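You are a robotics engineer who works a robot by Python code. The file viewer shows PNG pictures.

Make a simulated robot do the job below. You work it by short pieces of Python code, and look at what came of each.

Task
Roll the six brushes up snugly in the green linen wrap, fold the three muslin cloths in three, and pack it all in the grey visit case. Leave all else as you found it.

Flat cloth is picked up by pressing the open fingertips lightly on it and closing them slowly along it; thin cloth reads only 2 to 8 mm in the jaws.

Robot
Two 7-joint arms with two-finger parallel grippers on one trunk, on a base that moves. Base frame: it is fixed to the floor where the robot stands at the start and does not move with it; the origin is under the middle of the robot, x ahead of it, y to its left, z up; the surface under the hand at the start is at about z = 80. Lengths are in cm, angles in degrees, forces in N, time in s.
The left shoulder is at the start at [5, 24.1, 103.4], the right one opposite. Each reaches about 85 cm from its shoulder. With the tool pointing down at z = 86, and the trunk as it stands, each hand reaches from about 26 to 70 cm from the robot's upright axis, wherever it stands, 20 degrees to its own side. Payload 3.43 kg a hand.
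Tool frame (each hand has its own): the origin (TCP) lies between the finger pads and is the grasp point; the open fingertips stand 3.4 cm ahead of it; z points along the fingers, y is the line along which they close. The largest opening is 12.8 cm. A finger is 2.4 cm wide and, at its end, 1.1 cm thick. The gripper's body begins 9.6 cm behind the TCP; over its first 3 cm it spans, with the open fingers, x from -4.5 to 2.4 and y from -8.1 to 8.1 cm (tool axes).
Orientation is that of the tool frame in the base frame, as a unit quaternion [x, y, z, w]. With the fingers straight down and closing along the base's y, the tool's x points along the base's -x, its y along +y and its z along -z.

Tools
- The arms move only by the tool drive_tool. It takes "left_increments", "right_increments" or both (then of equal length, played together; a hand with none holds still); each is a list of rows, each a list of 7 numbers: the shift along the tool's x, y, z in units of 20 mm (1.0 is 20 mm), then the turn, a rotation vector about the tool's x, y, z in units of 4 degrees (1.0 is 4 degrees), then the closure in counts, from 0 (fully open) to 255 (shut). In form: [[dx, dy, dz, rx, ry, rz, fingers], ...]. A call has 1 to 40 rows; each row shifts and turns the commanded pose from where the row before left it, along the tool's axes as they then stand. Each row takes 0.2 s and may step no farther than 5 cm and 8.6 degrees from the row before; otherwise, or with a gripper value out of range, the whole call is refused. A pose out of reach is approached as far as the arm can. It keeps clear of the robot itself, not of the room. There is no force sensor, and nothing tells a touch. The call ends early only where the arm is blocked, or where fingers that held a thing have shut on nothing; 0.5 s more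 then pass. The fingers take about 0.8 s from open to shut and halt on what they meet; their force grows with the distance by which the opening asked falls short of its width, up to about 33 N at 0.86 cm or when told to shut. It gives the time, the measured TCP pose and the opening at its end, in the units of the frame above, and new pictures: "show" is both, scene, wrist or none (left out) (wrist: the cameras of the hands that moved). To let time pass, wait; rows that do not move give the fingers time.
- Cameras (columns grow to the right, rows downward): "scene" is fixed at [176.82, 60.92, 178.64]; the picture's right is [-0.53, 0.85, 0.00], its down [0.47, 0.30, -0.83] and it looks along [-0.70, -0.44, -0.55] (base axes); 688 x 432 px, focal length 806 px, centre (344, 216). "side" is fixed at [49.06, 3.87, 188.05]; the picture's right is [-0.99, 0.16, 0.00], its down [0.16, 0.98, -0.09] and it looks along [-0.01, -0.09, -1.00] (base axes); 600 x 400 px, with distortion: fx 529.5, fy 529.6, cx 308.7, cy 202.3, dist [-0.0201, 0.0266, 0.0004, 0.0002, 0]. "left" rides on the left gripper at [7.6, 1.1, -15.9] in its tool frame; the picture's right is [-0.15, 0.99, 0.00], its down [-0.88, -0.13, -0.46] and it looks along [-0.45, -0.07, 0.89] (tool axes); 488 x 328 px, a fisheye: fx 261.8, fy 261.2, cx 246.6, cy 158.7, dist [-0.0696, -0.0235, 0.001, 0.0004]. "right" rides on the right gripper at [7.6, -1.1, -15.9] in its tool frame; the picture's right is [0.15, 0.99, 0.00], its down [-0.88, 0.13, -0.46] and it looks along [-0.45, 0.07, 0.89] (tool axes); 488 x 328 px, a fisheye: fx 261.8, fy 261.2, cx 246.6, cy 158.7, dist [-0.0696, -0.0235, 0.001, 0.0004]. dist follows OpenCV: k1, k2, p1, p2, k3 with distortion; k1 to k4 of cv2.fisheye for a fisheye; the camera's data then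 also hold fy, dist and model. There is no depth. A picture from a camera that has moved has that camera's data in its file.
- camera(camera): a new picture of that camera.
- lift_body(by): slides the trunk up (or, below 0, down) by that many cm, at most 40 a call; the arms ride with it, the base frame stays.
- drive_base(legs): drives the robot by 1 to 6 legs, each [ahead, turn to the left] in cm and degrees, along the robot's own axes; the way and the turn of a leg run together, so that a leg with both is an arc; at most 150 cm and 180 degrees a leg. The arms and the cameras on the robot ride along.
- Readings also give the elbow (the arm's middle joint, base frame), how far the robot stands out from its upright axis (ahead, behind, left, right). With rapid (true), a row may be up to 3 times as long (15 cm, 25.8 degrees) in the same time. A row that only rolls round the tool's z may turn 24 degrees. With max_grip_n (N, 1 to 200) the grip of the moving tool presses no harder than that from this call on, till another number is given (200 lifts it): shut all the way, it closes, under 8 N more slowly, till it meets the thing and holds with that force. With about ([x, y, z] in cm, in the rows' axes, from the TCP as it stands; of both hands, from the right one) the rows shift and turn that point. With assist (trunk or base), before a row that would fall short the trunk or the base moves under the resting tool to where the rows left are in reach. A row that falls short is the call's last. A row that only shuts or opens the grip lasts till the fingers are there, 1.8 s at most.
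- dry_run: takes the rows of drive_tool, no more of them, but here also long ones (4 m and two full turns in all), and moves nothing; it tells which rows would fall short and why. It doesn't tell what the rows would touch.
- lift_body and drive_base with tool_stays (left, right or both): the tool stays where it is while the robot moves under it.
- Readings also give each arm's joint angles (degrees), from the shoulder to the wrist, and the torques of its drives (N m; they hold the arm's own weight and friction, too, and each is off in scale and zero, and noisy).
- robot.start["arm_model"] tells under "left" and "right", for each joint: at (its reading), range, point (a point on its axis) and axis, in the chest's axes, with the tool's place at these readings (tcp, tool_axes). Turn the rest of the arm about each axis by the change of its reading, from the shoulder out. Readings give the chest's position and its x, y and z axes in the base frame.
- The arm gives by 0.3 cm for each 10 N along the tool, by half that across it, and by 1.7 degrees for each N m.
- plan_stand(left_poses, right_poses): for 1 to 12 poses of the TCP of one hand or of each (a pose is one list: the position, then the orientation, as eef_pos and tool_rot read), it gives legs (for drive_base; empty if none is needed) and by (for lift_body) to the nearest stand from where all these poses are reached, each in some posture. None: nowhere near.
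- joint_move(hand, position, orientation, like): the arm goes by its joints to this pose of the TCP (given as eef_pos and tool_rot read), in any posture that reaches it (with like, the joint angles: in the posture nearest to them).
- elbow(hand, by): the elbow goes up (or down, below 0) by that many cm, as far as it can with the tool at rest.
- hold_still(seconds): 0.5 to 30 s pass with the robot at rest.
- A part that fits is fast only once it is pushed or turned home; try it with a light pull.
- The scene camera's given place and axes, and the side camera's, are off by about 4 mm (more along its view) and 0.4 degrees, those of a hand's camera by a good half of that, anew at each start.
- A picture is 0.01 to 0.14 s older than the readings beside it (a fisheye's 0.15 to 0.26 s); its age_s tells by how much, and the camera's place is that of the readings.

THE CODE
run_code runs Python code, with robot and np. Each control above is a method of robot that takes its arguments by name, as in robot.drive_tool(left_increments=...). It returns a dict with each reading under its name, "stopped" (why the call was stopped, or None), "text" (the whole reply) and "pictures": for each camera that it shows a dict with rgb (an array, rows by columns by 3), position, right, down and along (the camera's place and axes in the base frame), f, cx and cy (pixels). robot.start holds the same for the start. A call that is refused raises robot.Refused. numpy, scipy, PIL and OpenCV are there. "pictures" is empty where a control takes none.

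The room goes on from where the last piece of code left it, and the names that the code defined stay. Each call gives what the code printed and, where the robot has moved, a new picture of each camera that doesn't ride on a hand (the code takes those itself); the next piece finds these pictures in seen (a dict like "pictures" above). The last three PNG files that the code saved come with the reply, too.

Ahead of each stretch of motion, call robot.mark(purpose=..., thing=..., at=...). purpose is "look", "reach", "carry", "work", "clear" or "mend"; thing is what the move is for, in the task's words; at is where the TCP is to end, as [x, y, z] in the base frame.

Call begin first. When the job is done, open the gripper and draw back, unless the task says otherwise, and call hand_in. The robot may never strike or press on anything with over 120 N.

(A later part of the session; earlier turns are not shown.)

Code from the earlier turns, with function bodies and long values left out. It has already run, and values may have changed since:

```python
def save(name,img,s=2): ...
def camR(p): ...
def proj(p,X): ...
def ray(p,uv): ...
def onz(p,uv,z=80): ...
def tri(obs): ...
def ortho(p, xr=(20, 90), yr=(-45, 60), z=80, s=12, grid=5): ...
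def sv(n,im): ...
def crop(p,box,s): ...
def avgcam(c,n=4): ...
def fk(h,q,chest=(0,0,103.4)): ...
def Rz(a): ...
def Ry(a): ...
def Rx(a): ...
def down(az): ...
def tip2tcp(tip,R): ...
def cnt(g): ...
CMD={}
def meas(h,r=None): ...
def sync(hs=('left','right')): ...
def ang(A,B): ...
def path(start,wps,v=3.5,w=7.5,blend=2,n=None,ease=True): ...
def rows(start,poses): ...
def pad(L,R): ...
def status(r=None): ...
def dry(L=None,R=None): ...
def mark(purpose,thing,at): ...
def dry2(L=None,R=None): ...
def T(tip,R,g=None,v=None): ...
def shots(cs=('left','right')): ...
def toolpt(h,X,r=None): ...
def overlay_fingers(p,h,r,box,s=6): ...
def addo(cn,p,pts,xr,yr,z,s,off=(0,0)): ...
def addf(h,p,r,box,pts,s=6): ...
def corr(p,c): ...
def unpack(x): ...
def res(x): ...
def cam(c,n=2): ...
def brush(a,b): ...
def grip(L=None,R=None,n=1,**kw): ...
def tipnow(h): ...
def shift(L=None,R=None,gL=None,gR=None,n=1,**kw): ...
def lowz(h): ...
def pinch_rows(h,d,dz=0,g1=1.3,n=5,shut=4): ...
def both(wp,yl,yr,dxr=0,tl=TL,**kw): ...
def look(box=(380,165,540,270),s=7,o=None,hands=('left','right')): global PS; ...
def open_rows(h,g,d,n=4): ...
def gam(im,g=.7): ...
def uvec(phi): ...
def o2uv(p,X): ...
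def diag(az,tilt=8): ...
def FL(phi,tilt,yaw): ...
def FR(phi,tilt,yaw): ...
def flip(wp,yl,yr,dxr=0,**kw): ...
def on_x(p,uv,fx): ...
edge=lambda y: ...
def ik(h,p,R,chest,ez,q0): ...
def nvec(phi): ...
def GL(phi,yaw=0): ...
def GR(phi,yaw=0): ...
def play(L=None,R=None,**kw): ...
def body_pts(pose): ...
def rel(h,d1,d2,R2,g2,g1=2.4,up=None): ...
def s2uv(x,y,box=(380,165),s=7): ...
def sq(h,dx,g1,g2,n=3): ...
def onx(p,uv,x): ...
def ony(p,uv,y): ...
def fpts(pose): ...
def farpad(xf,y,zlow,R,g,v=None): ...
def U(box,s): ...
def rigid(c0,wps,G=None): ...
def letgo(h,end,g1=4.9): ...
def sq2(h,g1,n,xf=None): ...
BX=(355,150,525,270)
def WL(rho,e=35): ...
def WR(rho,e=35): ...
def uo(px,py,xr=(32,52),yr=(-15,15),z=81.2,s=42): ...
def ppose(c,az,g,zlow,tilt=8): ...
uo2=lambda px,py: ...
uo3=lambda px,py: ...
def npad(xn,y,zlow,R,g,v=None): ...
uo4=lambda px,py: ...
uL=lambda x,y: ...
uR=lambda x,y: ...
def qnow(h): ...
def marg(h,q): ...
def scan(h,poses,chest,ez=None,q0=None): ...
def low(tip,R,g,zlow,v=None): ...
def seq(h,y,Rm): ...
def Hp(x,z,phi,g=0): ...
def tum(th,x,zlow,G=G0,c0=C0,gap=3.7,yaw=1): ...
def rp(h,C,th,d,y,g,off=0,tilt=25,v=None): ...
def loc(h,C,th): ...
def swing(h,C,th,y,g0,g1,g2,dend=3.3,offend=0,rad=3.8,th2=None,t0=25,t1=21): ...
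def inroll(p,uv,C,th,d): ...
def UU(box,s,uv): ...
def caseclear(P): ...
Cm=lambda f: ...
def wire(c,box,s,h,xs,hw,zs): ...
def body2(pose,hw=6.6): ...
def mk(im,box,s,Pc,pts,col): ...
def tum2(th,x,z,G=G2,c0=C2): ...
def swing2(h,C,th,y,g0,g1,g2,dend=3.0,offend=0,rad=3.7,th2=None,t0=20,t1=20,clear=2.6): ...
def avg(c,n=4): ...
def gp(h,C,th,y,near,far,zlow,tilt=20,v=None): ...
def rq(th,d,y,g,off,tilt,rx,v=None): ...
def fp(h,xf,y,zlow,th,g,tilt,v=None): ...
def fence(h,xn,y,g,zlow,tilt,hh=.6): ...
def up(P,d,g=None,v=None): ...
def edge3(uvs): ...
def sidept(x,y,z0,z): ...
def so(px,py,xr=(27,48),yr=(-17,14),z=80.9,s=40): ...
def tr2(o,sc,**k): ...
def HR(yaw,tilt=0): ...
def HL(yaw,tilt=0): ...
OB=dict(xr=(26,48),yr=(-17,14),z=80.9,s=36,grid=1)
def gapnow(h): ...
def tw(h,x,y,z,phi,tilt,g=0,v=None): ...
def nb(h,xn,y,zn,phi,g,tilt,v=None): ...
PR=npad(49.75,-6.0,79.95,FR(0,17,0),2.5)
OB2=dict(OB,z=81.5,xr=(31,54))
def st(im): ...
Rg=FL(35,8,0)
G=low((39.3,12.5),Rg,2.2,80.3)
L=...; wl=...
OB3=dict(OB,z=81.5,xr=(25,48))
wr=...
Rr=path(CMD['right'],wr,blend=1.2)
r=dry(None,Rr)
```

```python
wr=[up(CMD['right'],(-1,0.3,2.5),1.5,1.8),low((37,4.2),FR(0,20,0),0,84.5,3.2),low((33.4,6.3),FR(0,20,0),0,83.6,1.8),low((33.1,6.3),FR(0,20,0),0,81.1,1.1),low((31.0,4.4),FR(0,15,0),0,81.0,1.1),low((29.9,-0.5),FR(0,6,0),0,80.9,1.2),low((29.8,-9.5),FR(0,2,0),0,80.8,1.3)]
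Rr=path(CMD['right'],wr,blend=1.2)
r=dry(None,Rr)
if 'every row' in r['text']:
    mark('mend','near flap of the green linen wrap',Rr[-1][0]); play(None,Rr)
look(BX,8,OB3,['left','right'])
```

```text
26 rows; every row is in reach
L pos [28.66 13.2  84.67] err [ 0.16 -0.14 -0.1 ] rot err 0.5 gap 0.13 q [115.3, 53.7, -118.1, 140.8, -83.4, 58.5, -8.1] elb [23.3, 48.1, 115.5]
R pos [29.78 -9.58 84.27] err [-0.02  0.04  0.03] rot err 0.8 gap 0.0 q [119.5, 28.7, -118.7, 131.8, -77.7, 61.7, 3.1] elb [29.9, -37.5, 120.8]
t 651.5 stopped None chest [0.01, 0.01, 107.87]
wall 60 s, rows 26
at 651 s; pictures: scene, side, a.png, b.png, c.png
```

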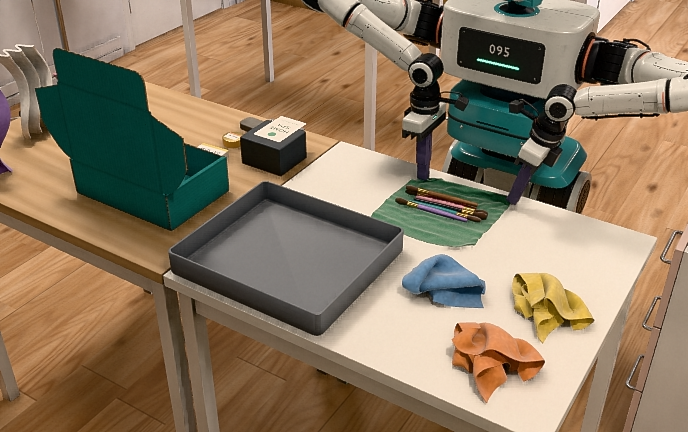

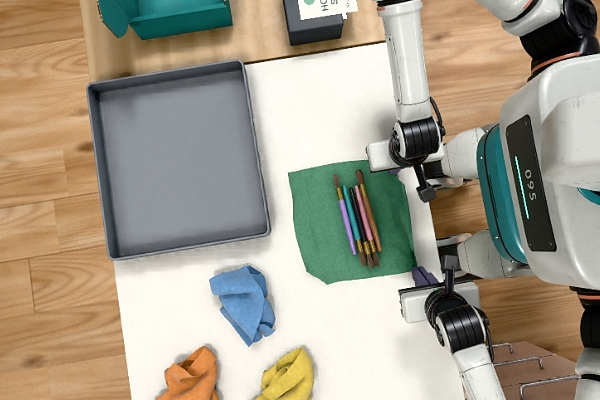

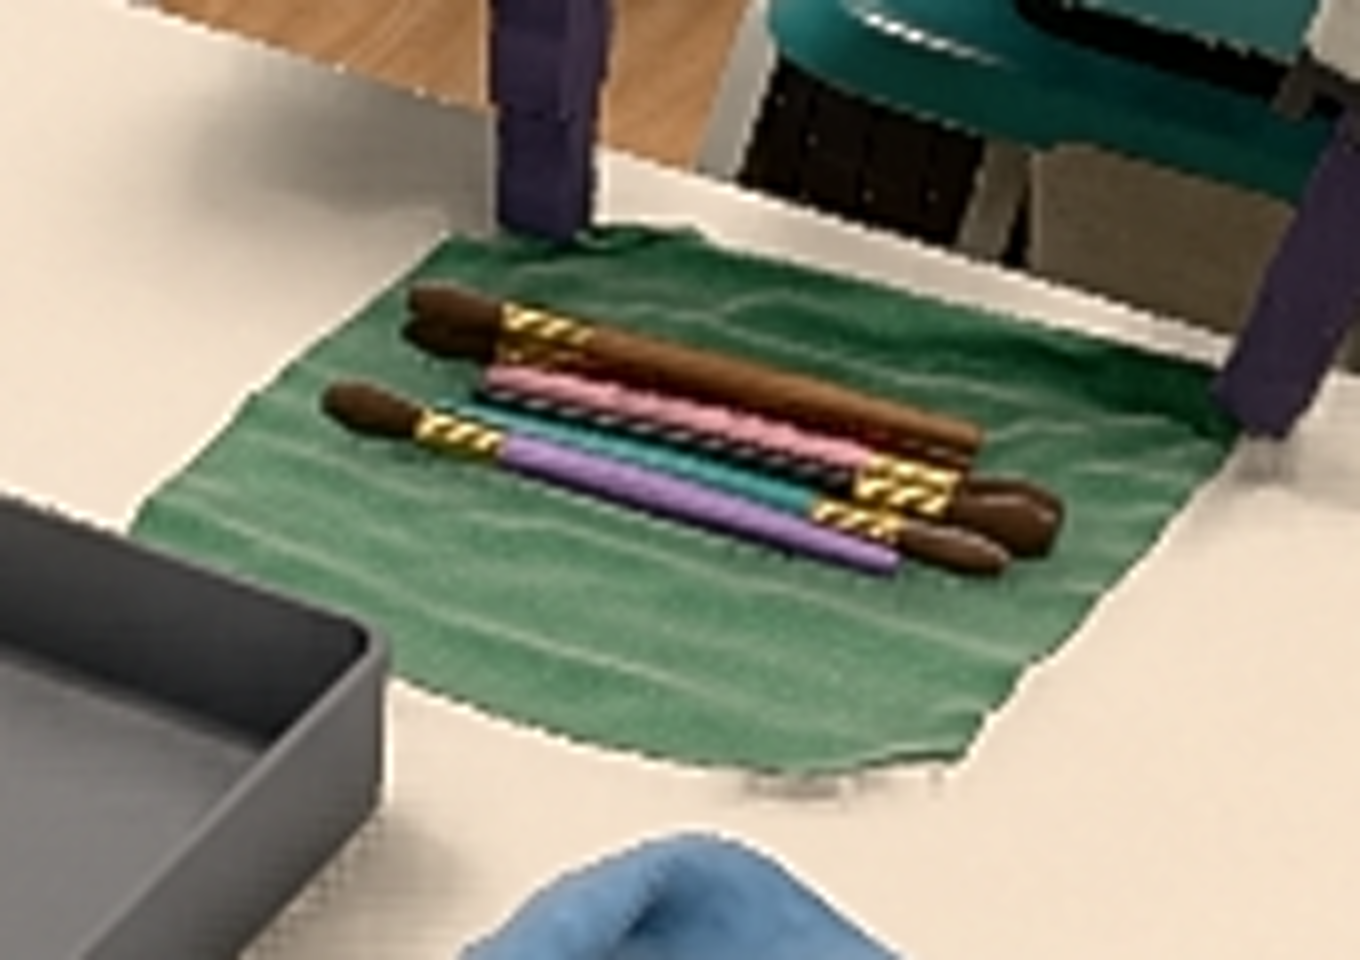

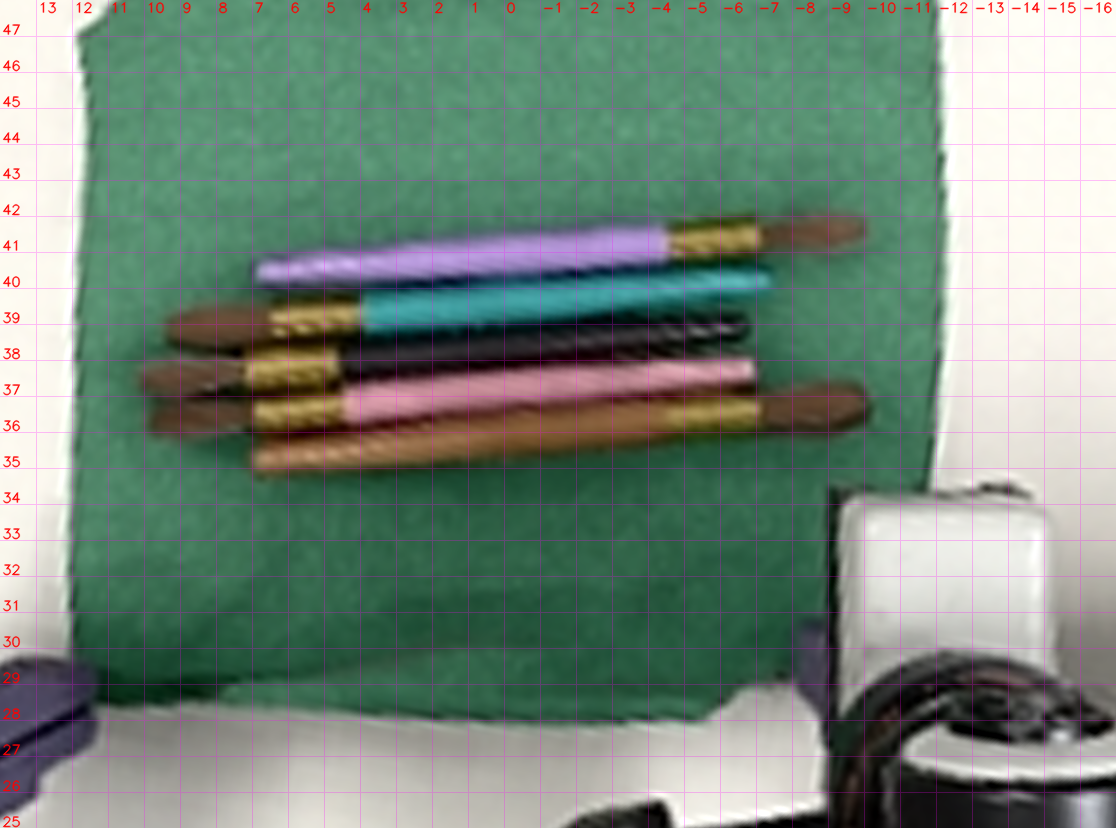

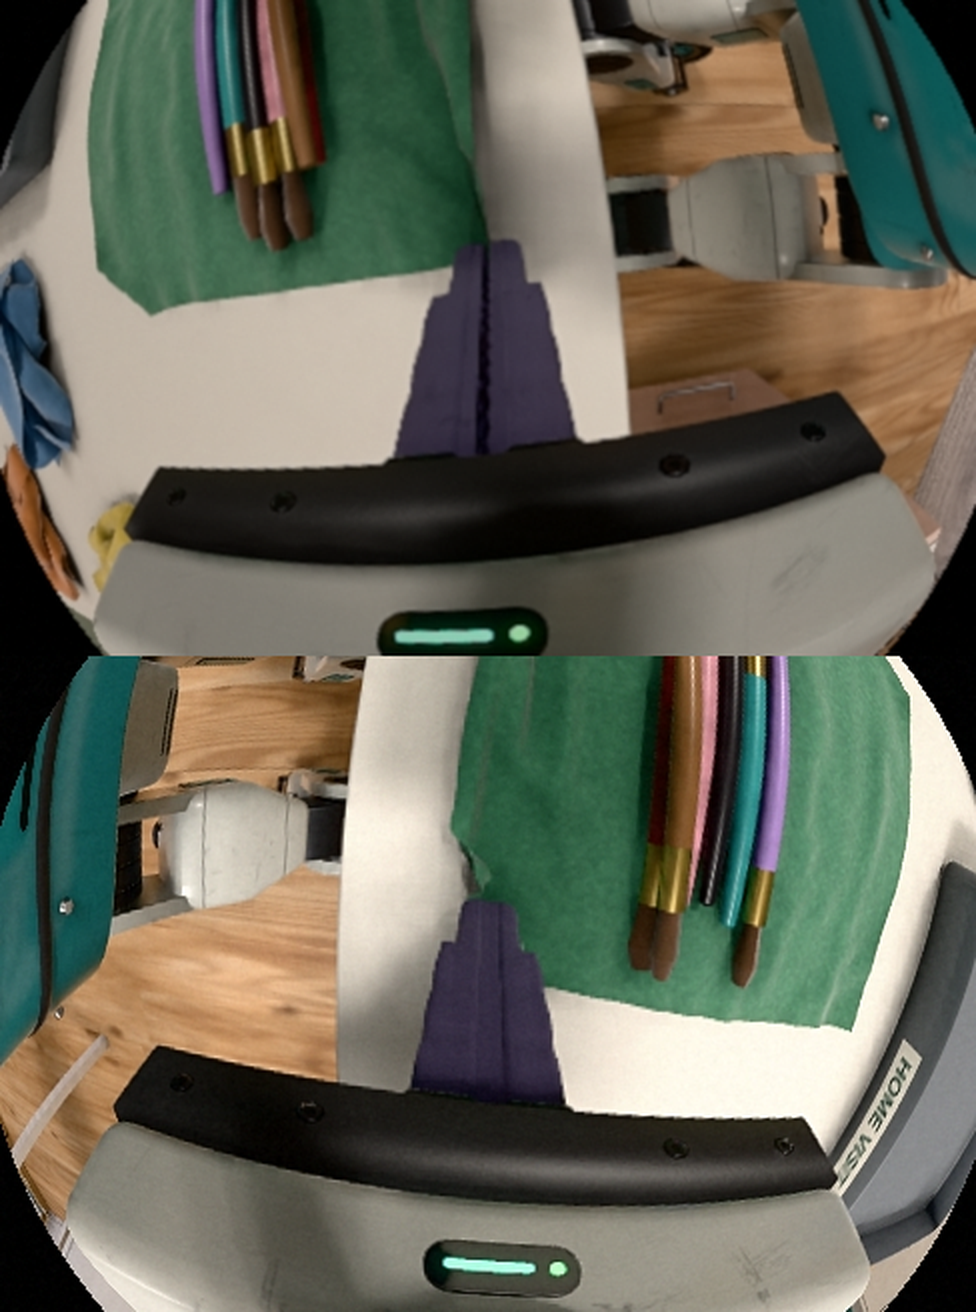

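```python
grip(1.6,None,quiet=True)
def ax(yaw): return np.array([-np.sin(np.radians(yaw)),np.cos(np.radians(yaw))])
Rp=HR(4.3,6); pc=np.array([41.47,-8.95])
wr=[up(CMD['right'],(0.2,-1.2,1.8),0,1.5),low((36,-12.3),HR(3,5),1.9,83.6,2.8),low(pc+[0,-0.4],Rp,1.9,82.9,2.2),low(pc,Rp,1.9,80.35,1.0)]
Rr=path(CMD['right'],wr,blend=1.2)
tc=np.array([38.85,9.45])+2.6*ax(4.7)-0.35*ax(4.7)
wl=[up(CMD['left'],(0.2,1.6,1.7),1.6,1.5),low(tc+[-0.5,0.6],HL(4.7,7),2.2,83.2,2.4),low(tc,HL(4.7,6),2.2,82.6,1.0)]
L=path(CMD['left'],wl,blend=1.2)
r=dry(L,Rr)
if 'every row' in r['text']:
    mark('reach','purple brush',Rr[-1][0]); play(L,Rr)
look(BX,8,OB3,['left','right'])
```

```text
11 rows; every row is in reach
L pos [38.73 11.89 86.04] err [ 0.09 -0.16 -0.07] rot err 0.3 gap 2.12 q [115.8, 36.9, -116.6, 117.8, -74.8, 66.0, -11.8] elb [28.7, 41.3, 118.4]
R pos [41.47 -9.24 83.74] err [-0.03  0.06 -0.12] rot err 0.6 gap 1.89 q [111.7, 29.7, -117.5, 108.4, -73.1, 63.8, -24.2] elb [31.2, -38.0, 117.4]
t 654.9 stopped None chest [0.0, -0.0, 107.96]
wall 13 s, rows 11
at 655 s; pictures: scene, side, a.png, b.png, c.png
```

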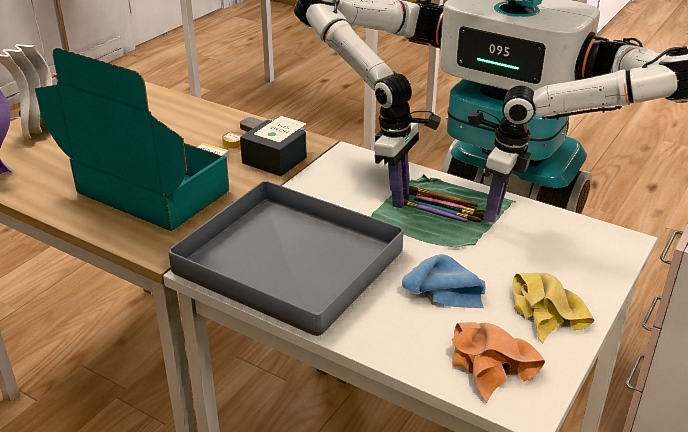

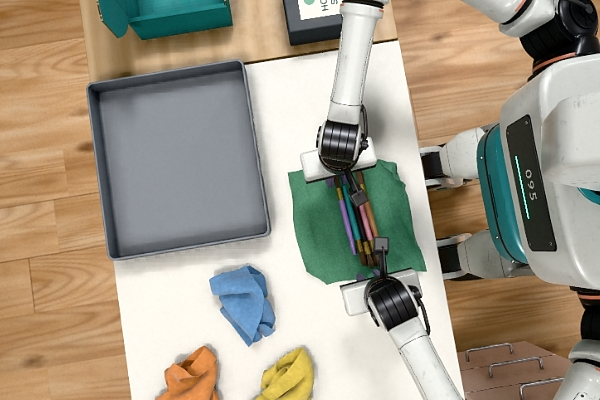

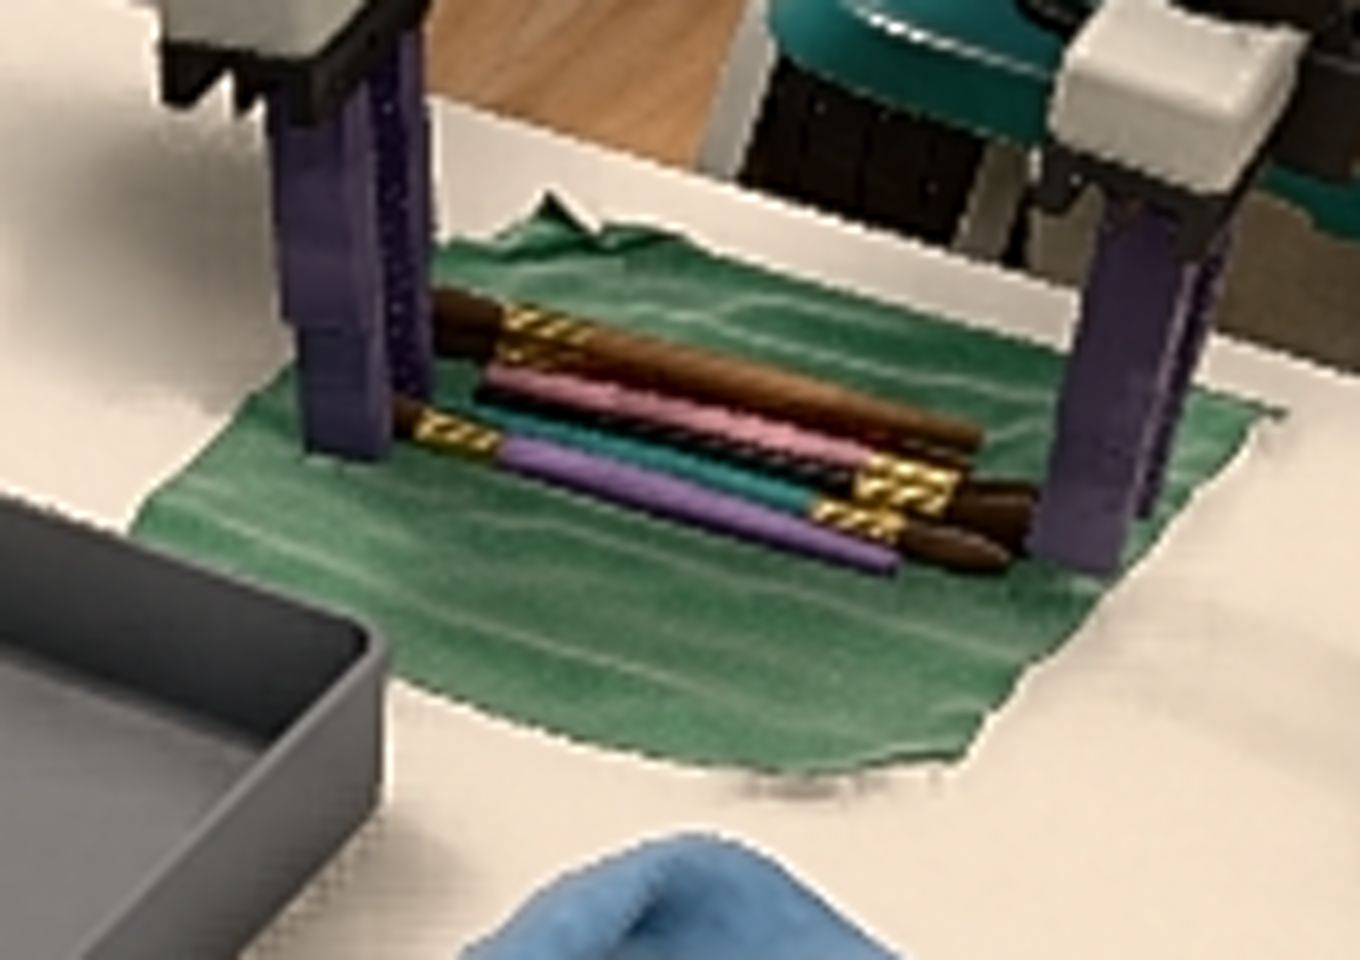

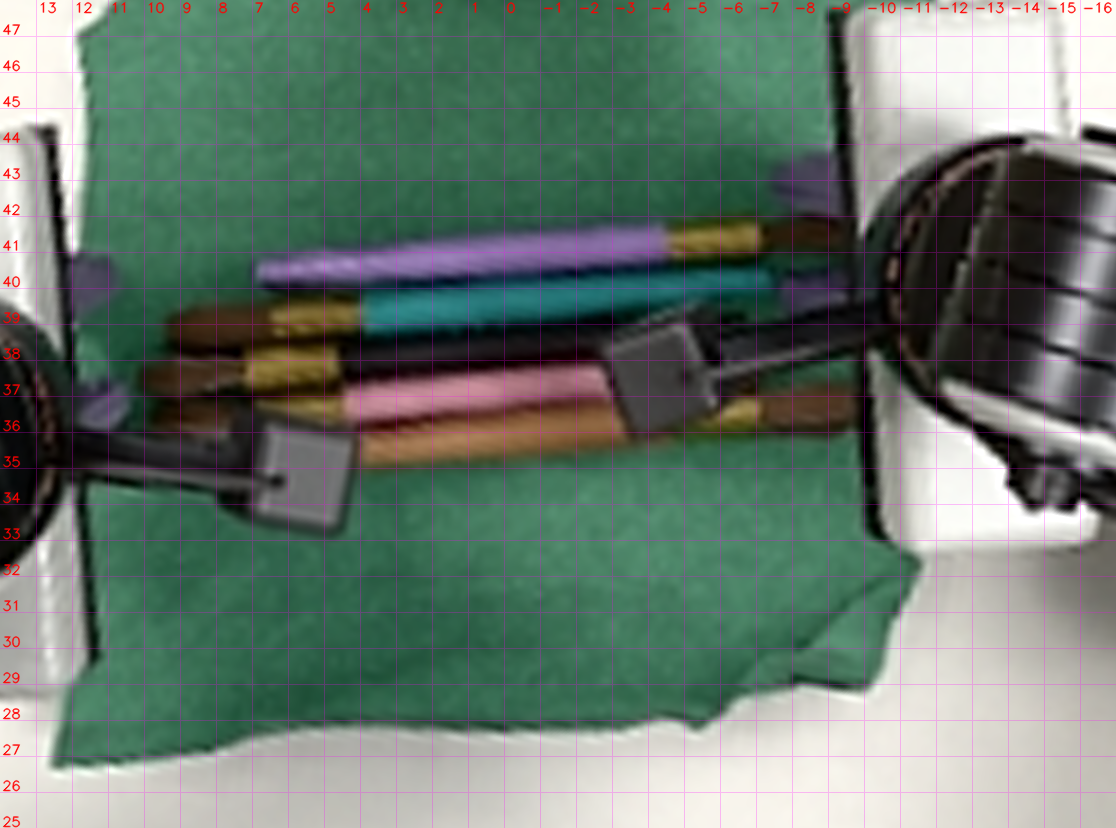

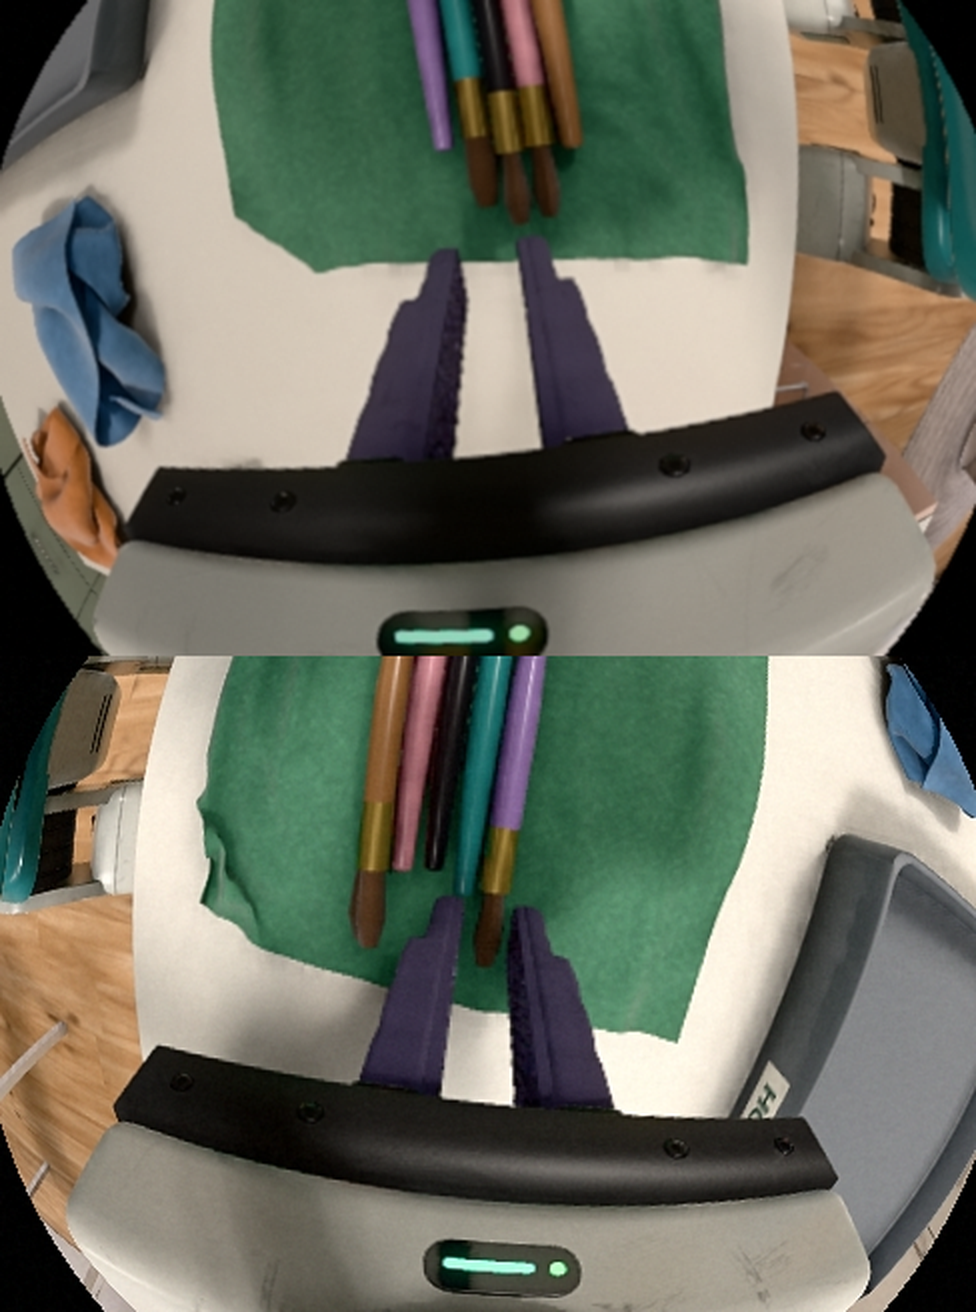

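```python
mark('work','purple brush',CMD['right'][0]); grip(None,0.0)
a=ax(4.6); P0=CMD['right']
wr=[up(P0,(0.03,0,0.18),v=0.5),up(P0,(2.75*a[0]+0.03,2.75*a[1],0.18),v=0.8)]
Rr=path(P0,wr,blend=1)
Rr+=path(Rr[-1],[up(Rr[-1],(0.5,-0.6,0.8),v=1.0),low((41.6,-8.9),HR(4.9,6),0,83.3,1.2)],blend=1.2)
r=dry(None,Rr)
if 'every row' in r['text'] and 0.8<gapnow('right')<1.5:
    mark('work','teal and purple brushes',Rr[-1][0]); play(None,Rr)
look(BX,8,OB3,['left','right'])
```

```text
L pos [38.74 11.9  86.03] err [ 0.1  -0.15 -0.08] rot err 0.3 gap 2.12 q [115.8, 37.0, -116.6, 117.8, -74.8, 66.0, -11.8] elb [28.7, 41.3, 118.4]
R pos [41.47 -9.24 83.73] err [-0.03  0.06 -0.13] rot err 0.6 gap 1.05 q [111.7, 29.7, -117.5, 108.4, -73.1, 63.8, -24.2] elb [31.2, -37.9, 117.4]
t 655.6 stopped None chest [0.0, -0.0, 107.96]
wall 7 s, rows 1
10 rows; every row is in reach
L pos [38.73 11.9  86.03] err [ 0.09 -0.15 -0.08] rot err 0.3 gap 2.12 q [115.9, 37.0, -116.5, 117.8, -74.6, 66.1, -11.9] elb [28.6, 41.3, 118.3]
R pos [41.61 -9.21 86.75] err [-0.02  0.04 -0.06] rot err 0.5 gap 1.05 q [115.1, 30.2, -115.8, 108.0, -69.2, 66.7, -26.0] elb [30.4, -38.2, 118.8]
t 657.9 stopped None chest [0.0, -0.0, 107.83]
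wall 16 s, rows 10
at 658 s; pictures: scene, side, a.png, b.png, c.png
```

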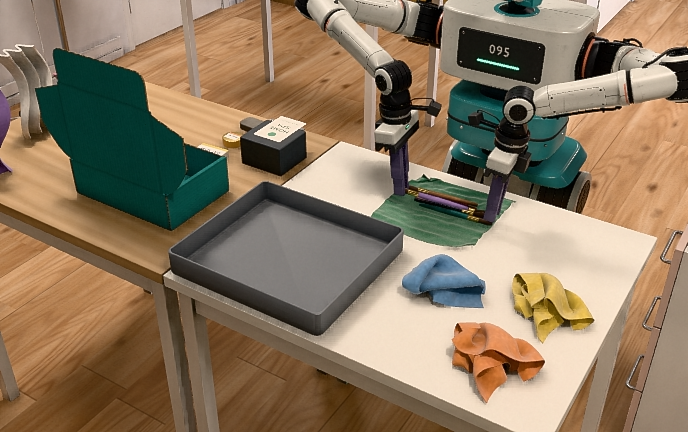

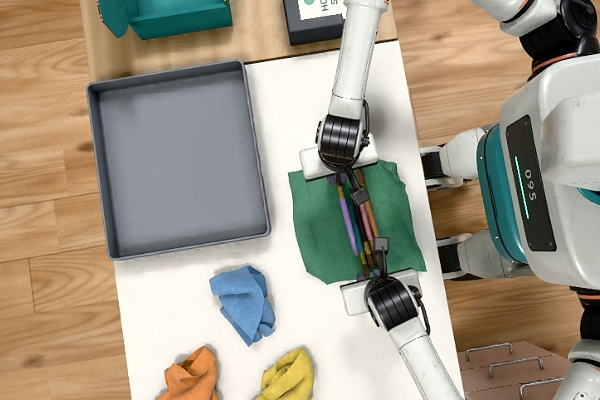

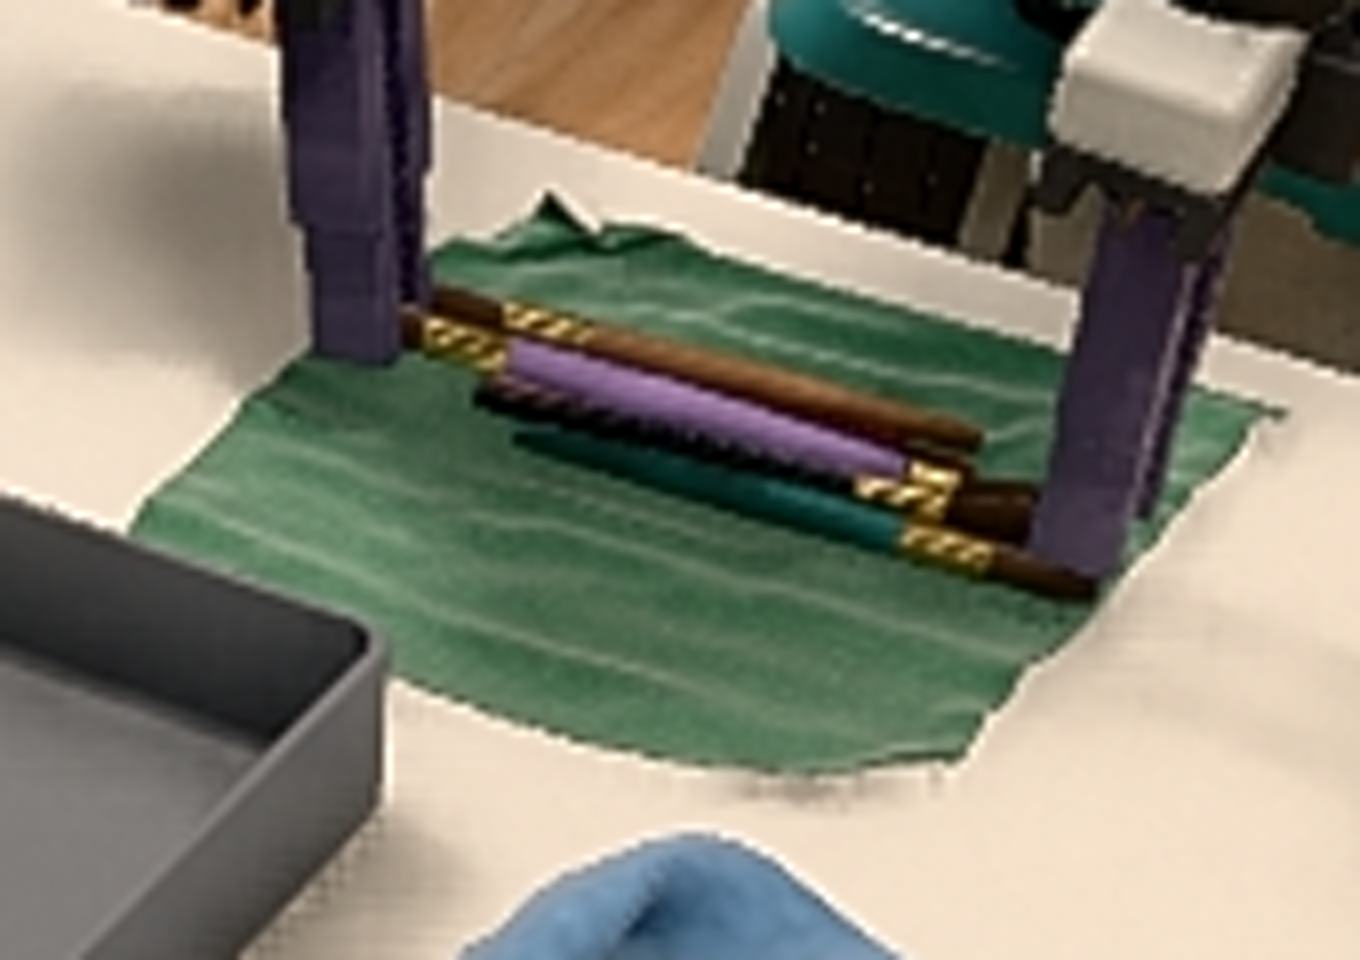

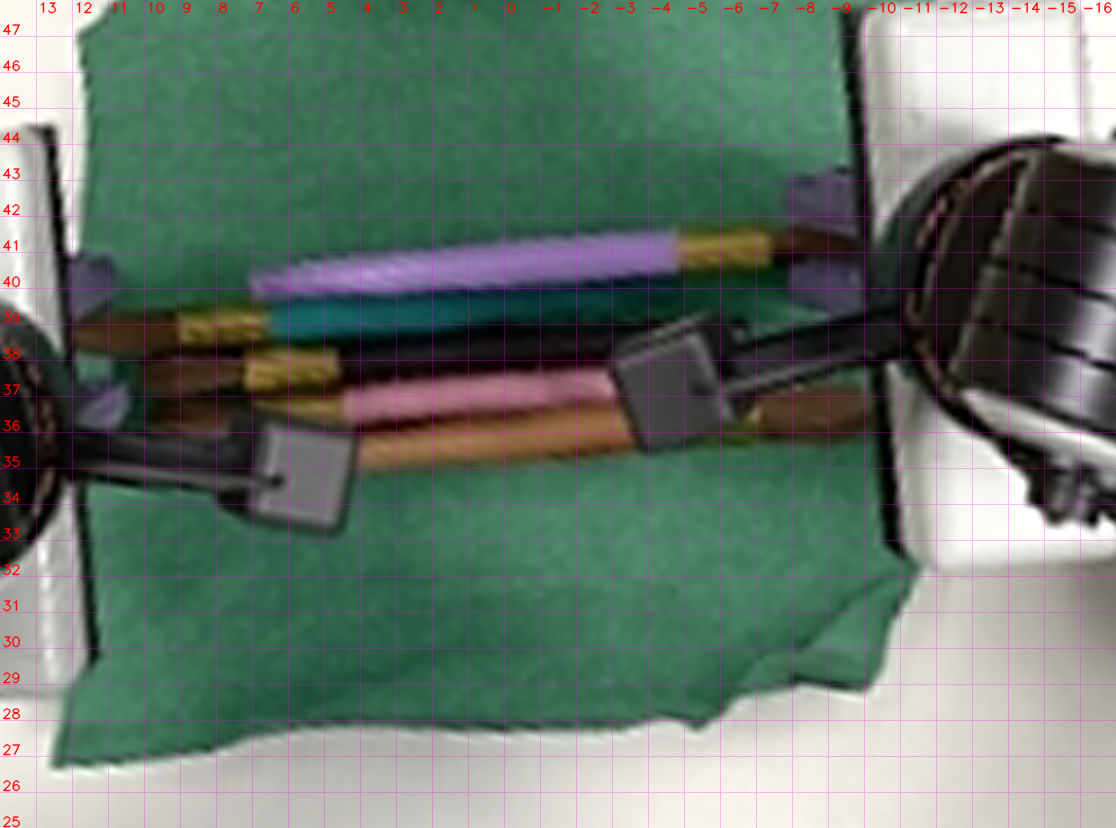

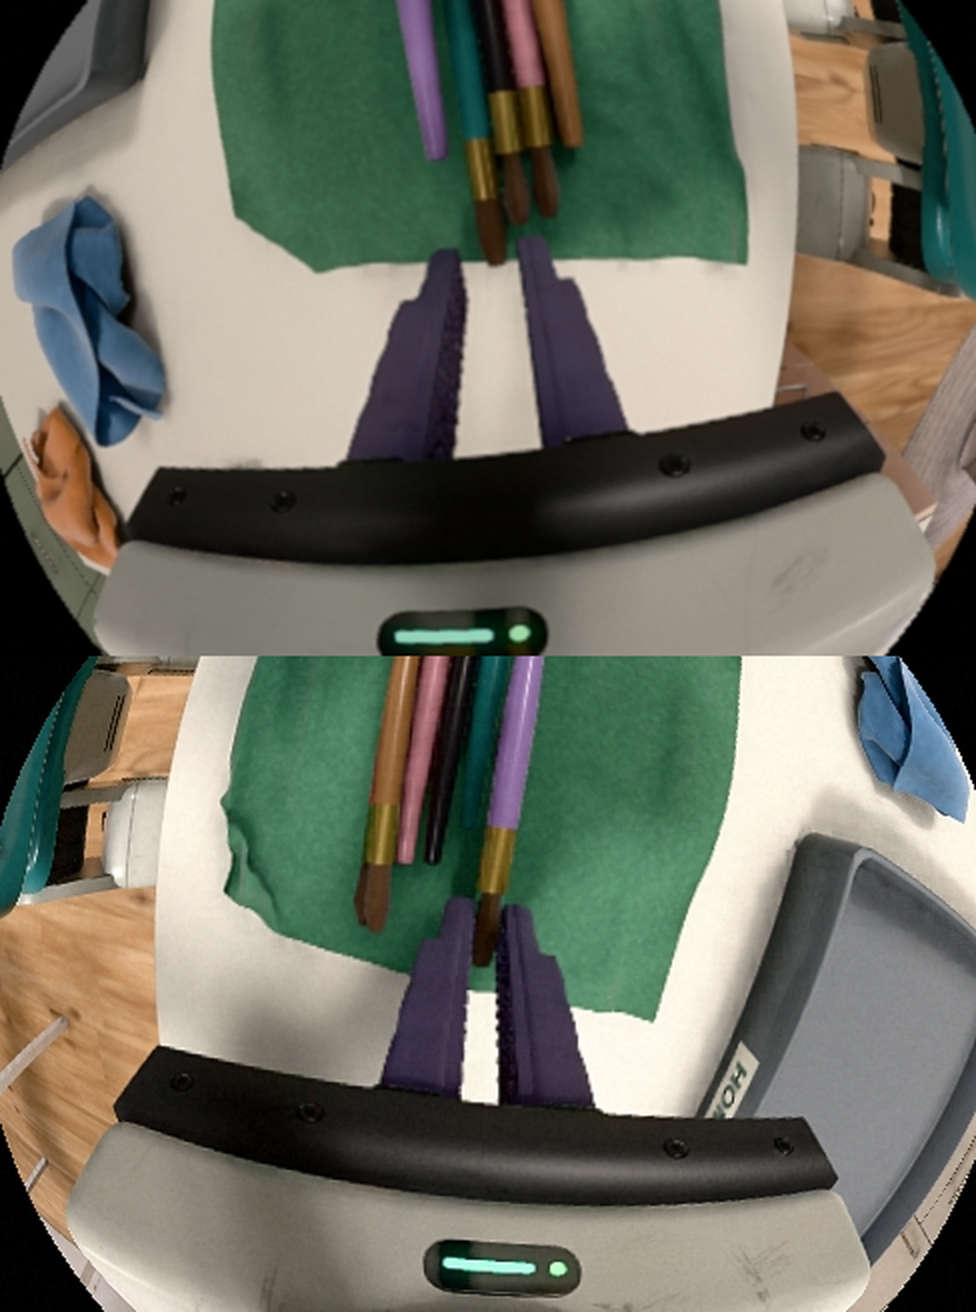

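```python
P=low((38.62,11.8),HL(4.7,6),2.2,80.38)
L=path(CMD['left'],[P+(0.9,)],blend=1); Rr=path(CMD['right'],[up(CMD['right'],(0.7,0,0))],blend=1,n=len(L))
mark('reach','teal brush',P[0]); play(L,Rr,quiet=True); grip(0.0,None)
if 1.0<gapnow('left')<1.8:
    wl=[up(CMD['left'],(0.15,0,2.4),v=1.0),low((36.6,9.8),HL(4.9,5),0,82.9,0.9),low((36.3,9.85),HL(4.9,4.3),0,82.5,0.4)]
    L=path(CMD['left'],wl,blend=1.2)
    r=dry(L,None)
    if 'every row' in r['text']:
        mark('carry','teal brush',L[-1][0]); play(L,None)
look(BX,8,dict(OB3,z=82.2),['left','right'])
```

```text
L pos [38.69 12.01 83.75] err [ 0.1  -0.14 -0.14] rot err 0.3 gap 1.18 q [113.4, 36.6, -118.1, 117.9, -77.9, 63.9, -10.9] elb [29.2, 41.2, 117.3]
R pos [42.33 -9.14 86.71] err [-0.    0.11 -0.1 ] rot err 0.6 gap 1.05 q [114.6, 29.7, -115.6, 106.2, -68.9, 67.1, -27.1] elb [30.7, -37.9, 118.6]
t 659.9 stopped None chest [0.0, -0.0, 107.83]
wall 6 s, rows 1
9 rows; every row is in reach
L pos [36.42  9.97 85.93] err [ 0.14 -0.13 -0.05] rot err 0.2 gap 1.15 q [116.7, 32.6, -116.0, 120.5, -74.7, 65.9, -5.2] elb [29.6, 39.3, 119.3]
R pos [42.33 -9.14 86.71] err [-0.    0.11 -0.1 ] rot err 0.6 gap 1.05 q [114.5, 29.7, -115.7, 106.3, -69.0, 67.1, -27.1] elb [30.7, -37.9, 118.6]
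t 662.1 stopped None chest [0.0, -0.0, 107.86]
wall 10 s, rows 9
at 662 s; pictures: scene, side, a.png, b.png, c.png
```

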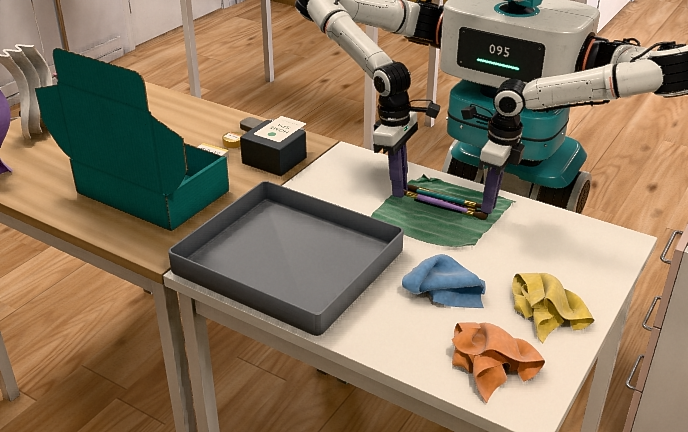

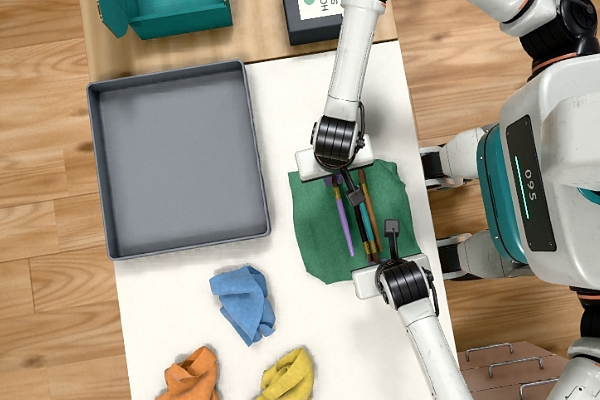

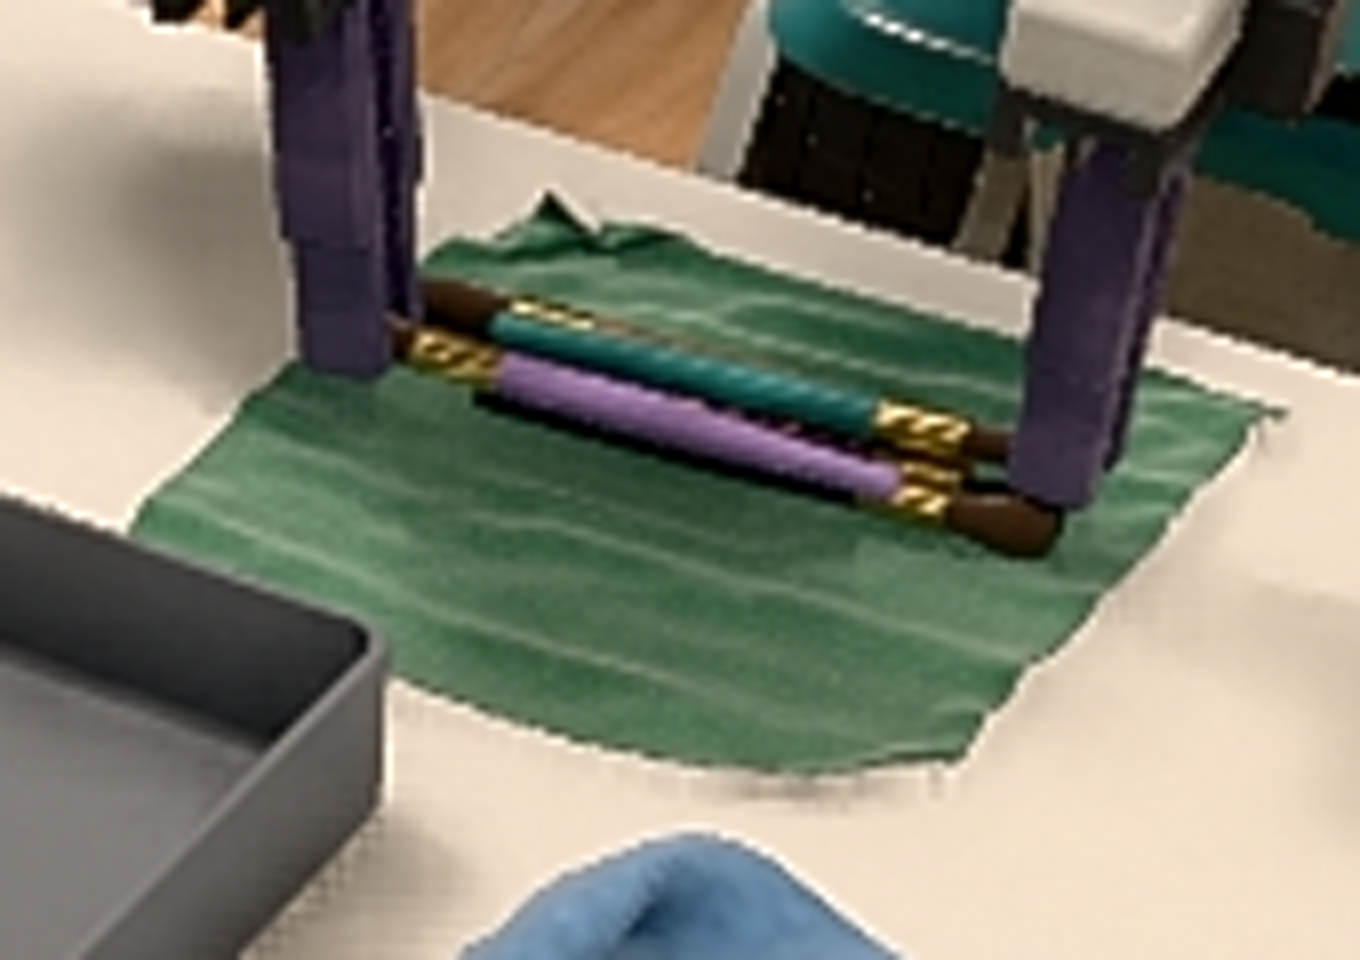

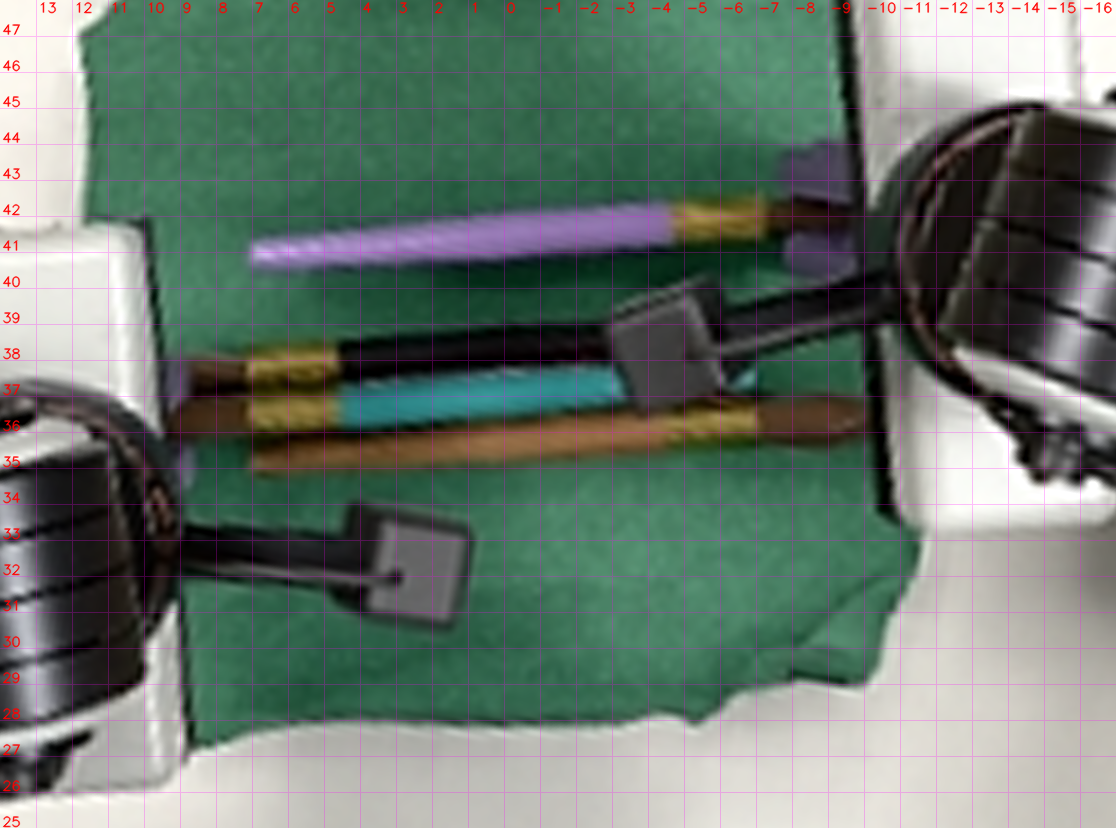

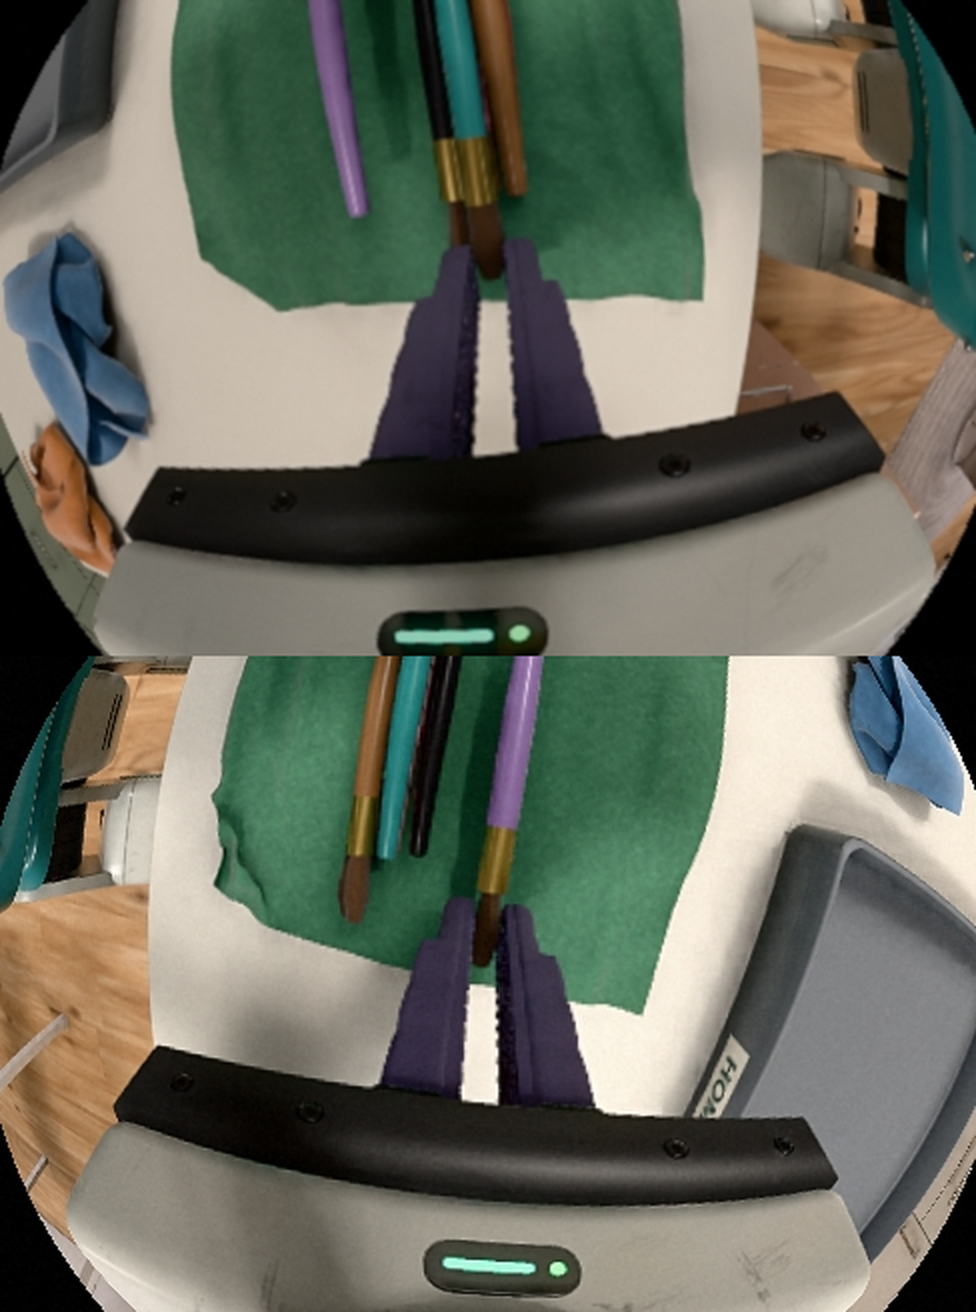

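```python
L=path(CMD['left'],[low((36.27,9.85),HL(5.8,4.0),0,82.32,0.3)],blend=1)
wr=[low((39.7,-8.9),HR(5.2,7.5),0,82.6,1.0),low((39.3,-8.9),HR(5.2,7.5),0,81.9,0.5),low((39.25,-8.9),HR(5.2,7.5),0,81.55,0.3)]
Rr=path(CMD['right'],wr,blend=1.2)
r=dry(L,Rr)
if 'every row' in r['text']:
    mark('carry','purple brush',Rr[-1][0]); play(L,Rr)
look(BX,8,dict(OB3,z=82.2),['left','right'])
```

```text
7 rows; every row is in reach
L pos [36.39  9.97 85.75] err [ 0.14 -0.12 -0.05] rot err 0.3 gap 1.15 q [116.6, 32.5, -116.2, 120.6, -75.0, 65.6, -4.2] elb [29.6, 39.3, 119.2]
R pos [39.32 -9.27 85.01] err [ 0.03  0.07 -0.07] rot err 0.6 gap 1.05 q [114.0, 32.1, -116.8, 113.6, -72.5, 63.5, -22.5] elb [30.2, -39.1, 118.1]
t 663.9 stopped None chest [0.0, -0.0, 107.86]
wall 7 s, rows 7
at 664 s; pictures: scene, side, a.png, b.png, c.png
```

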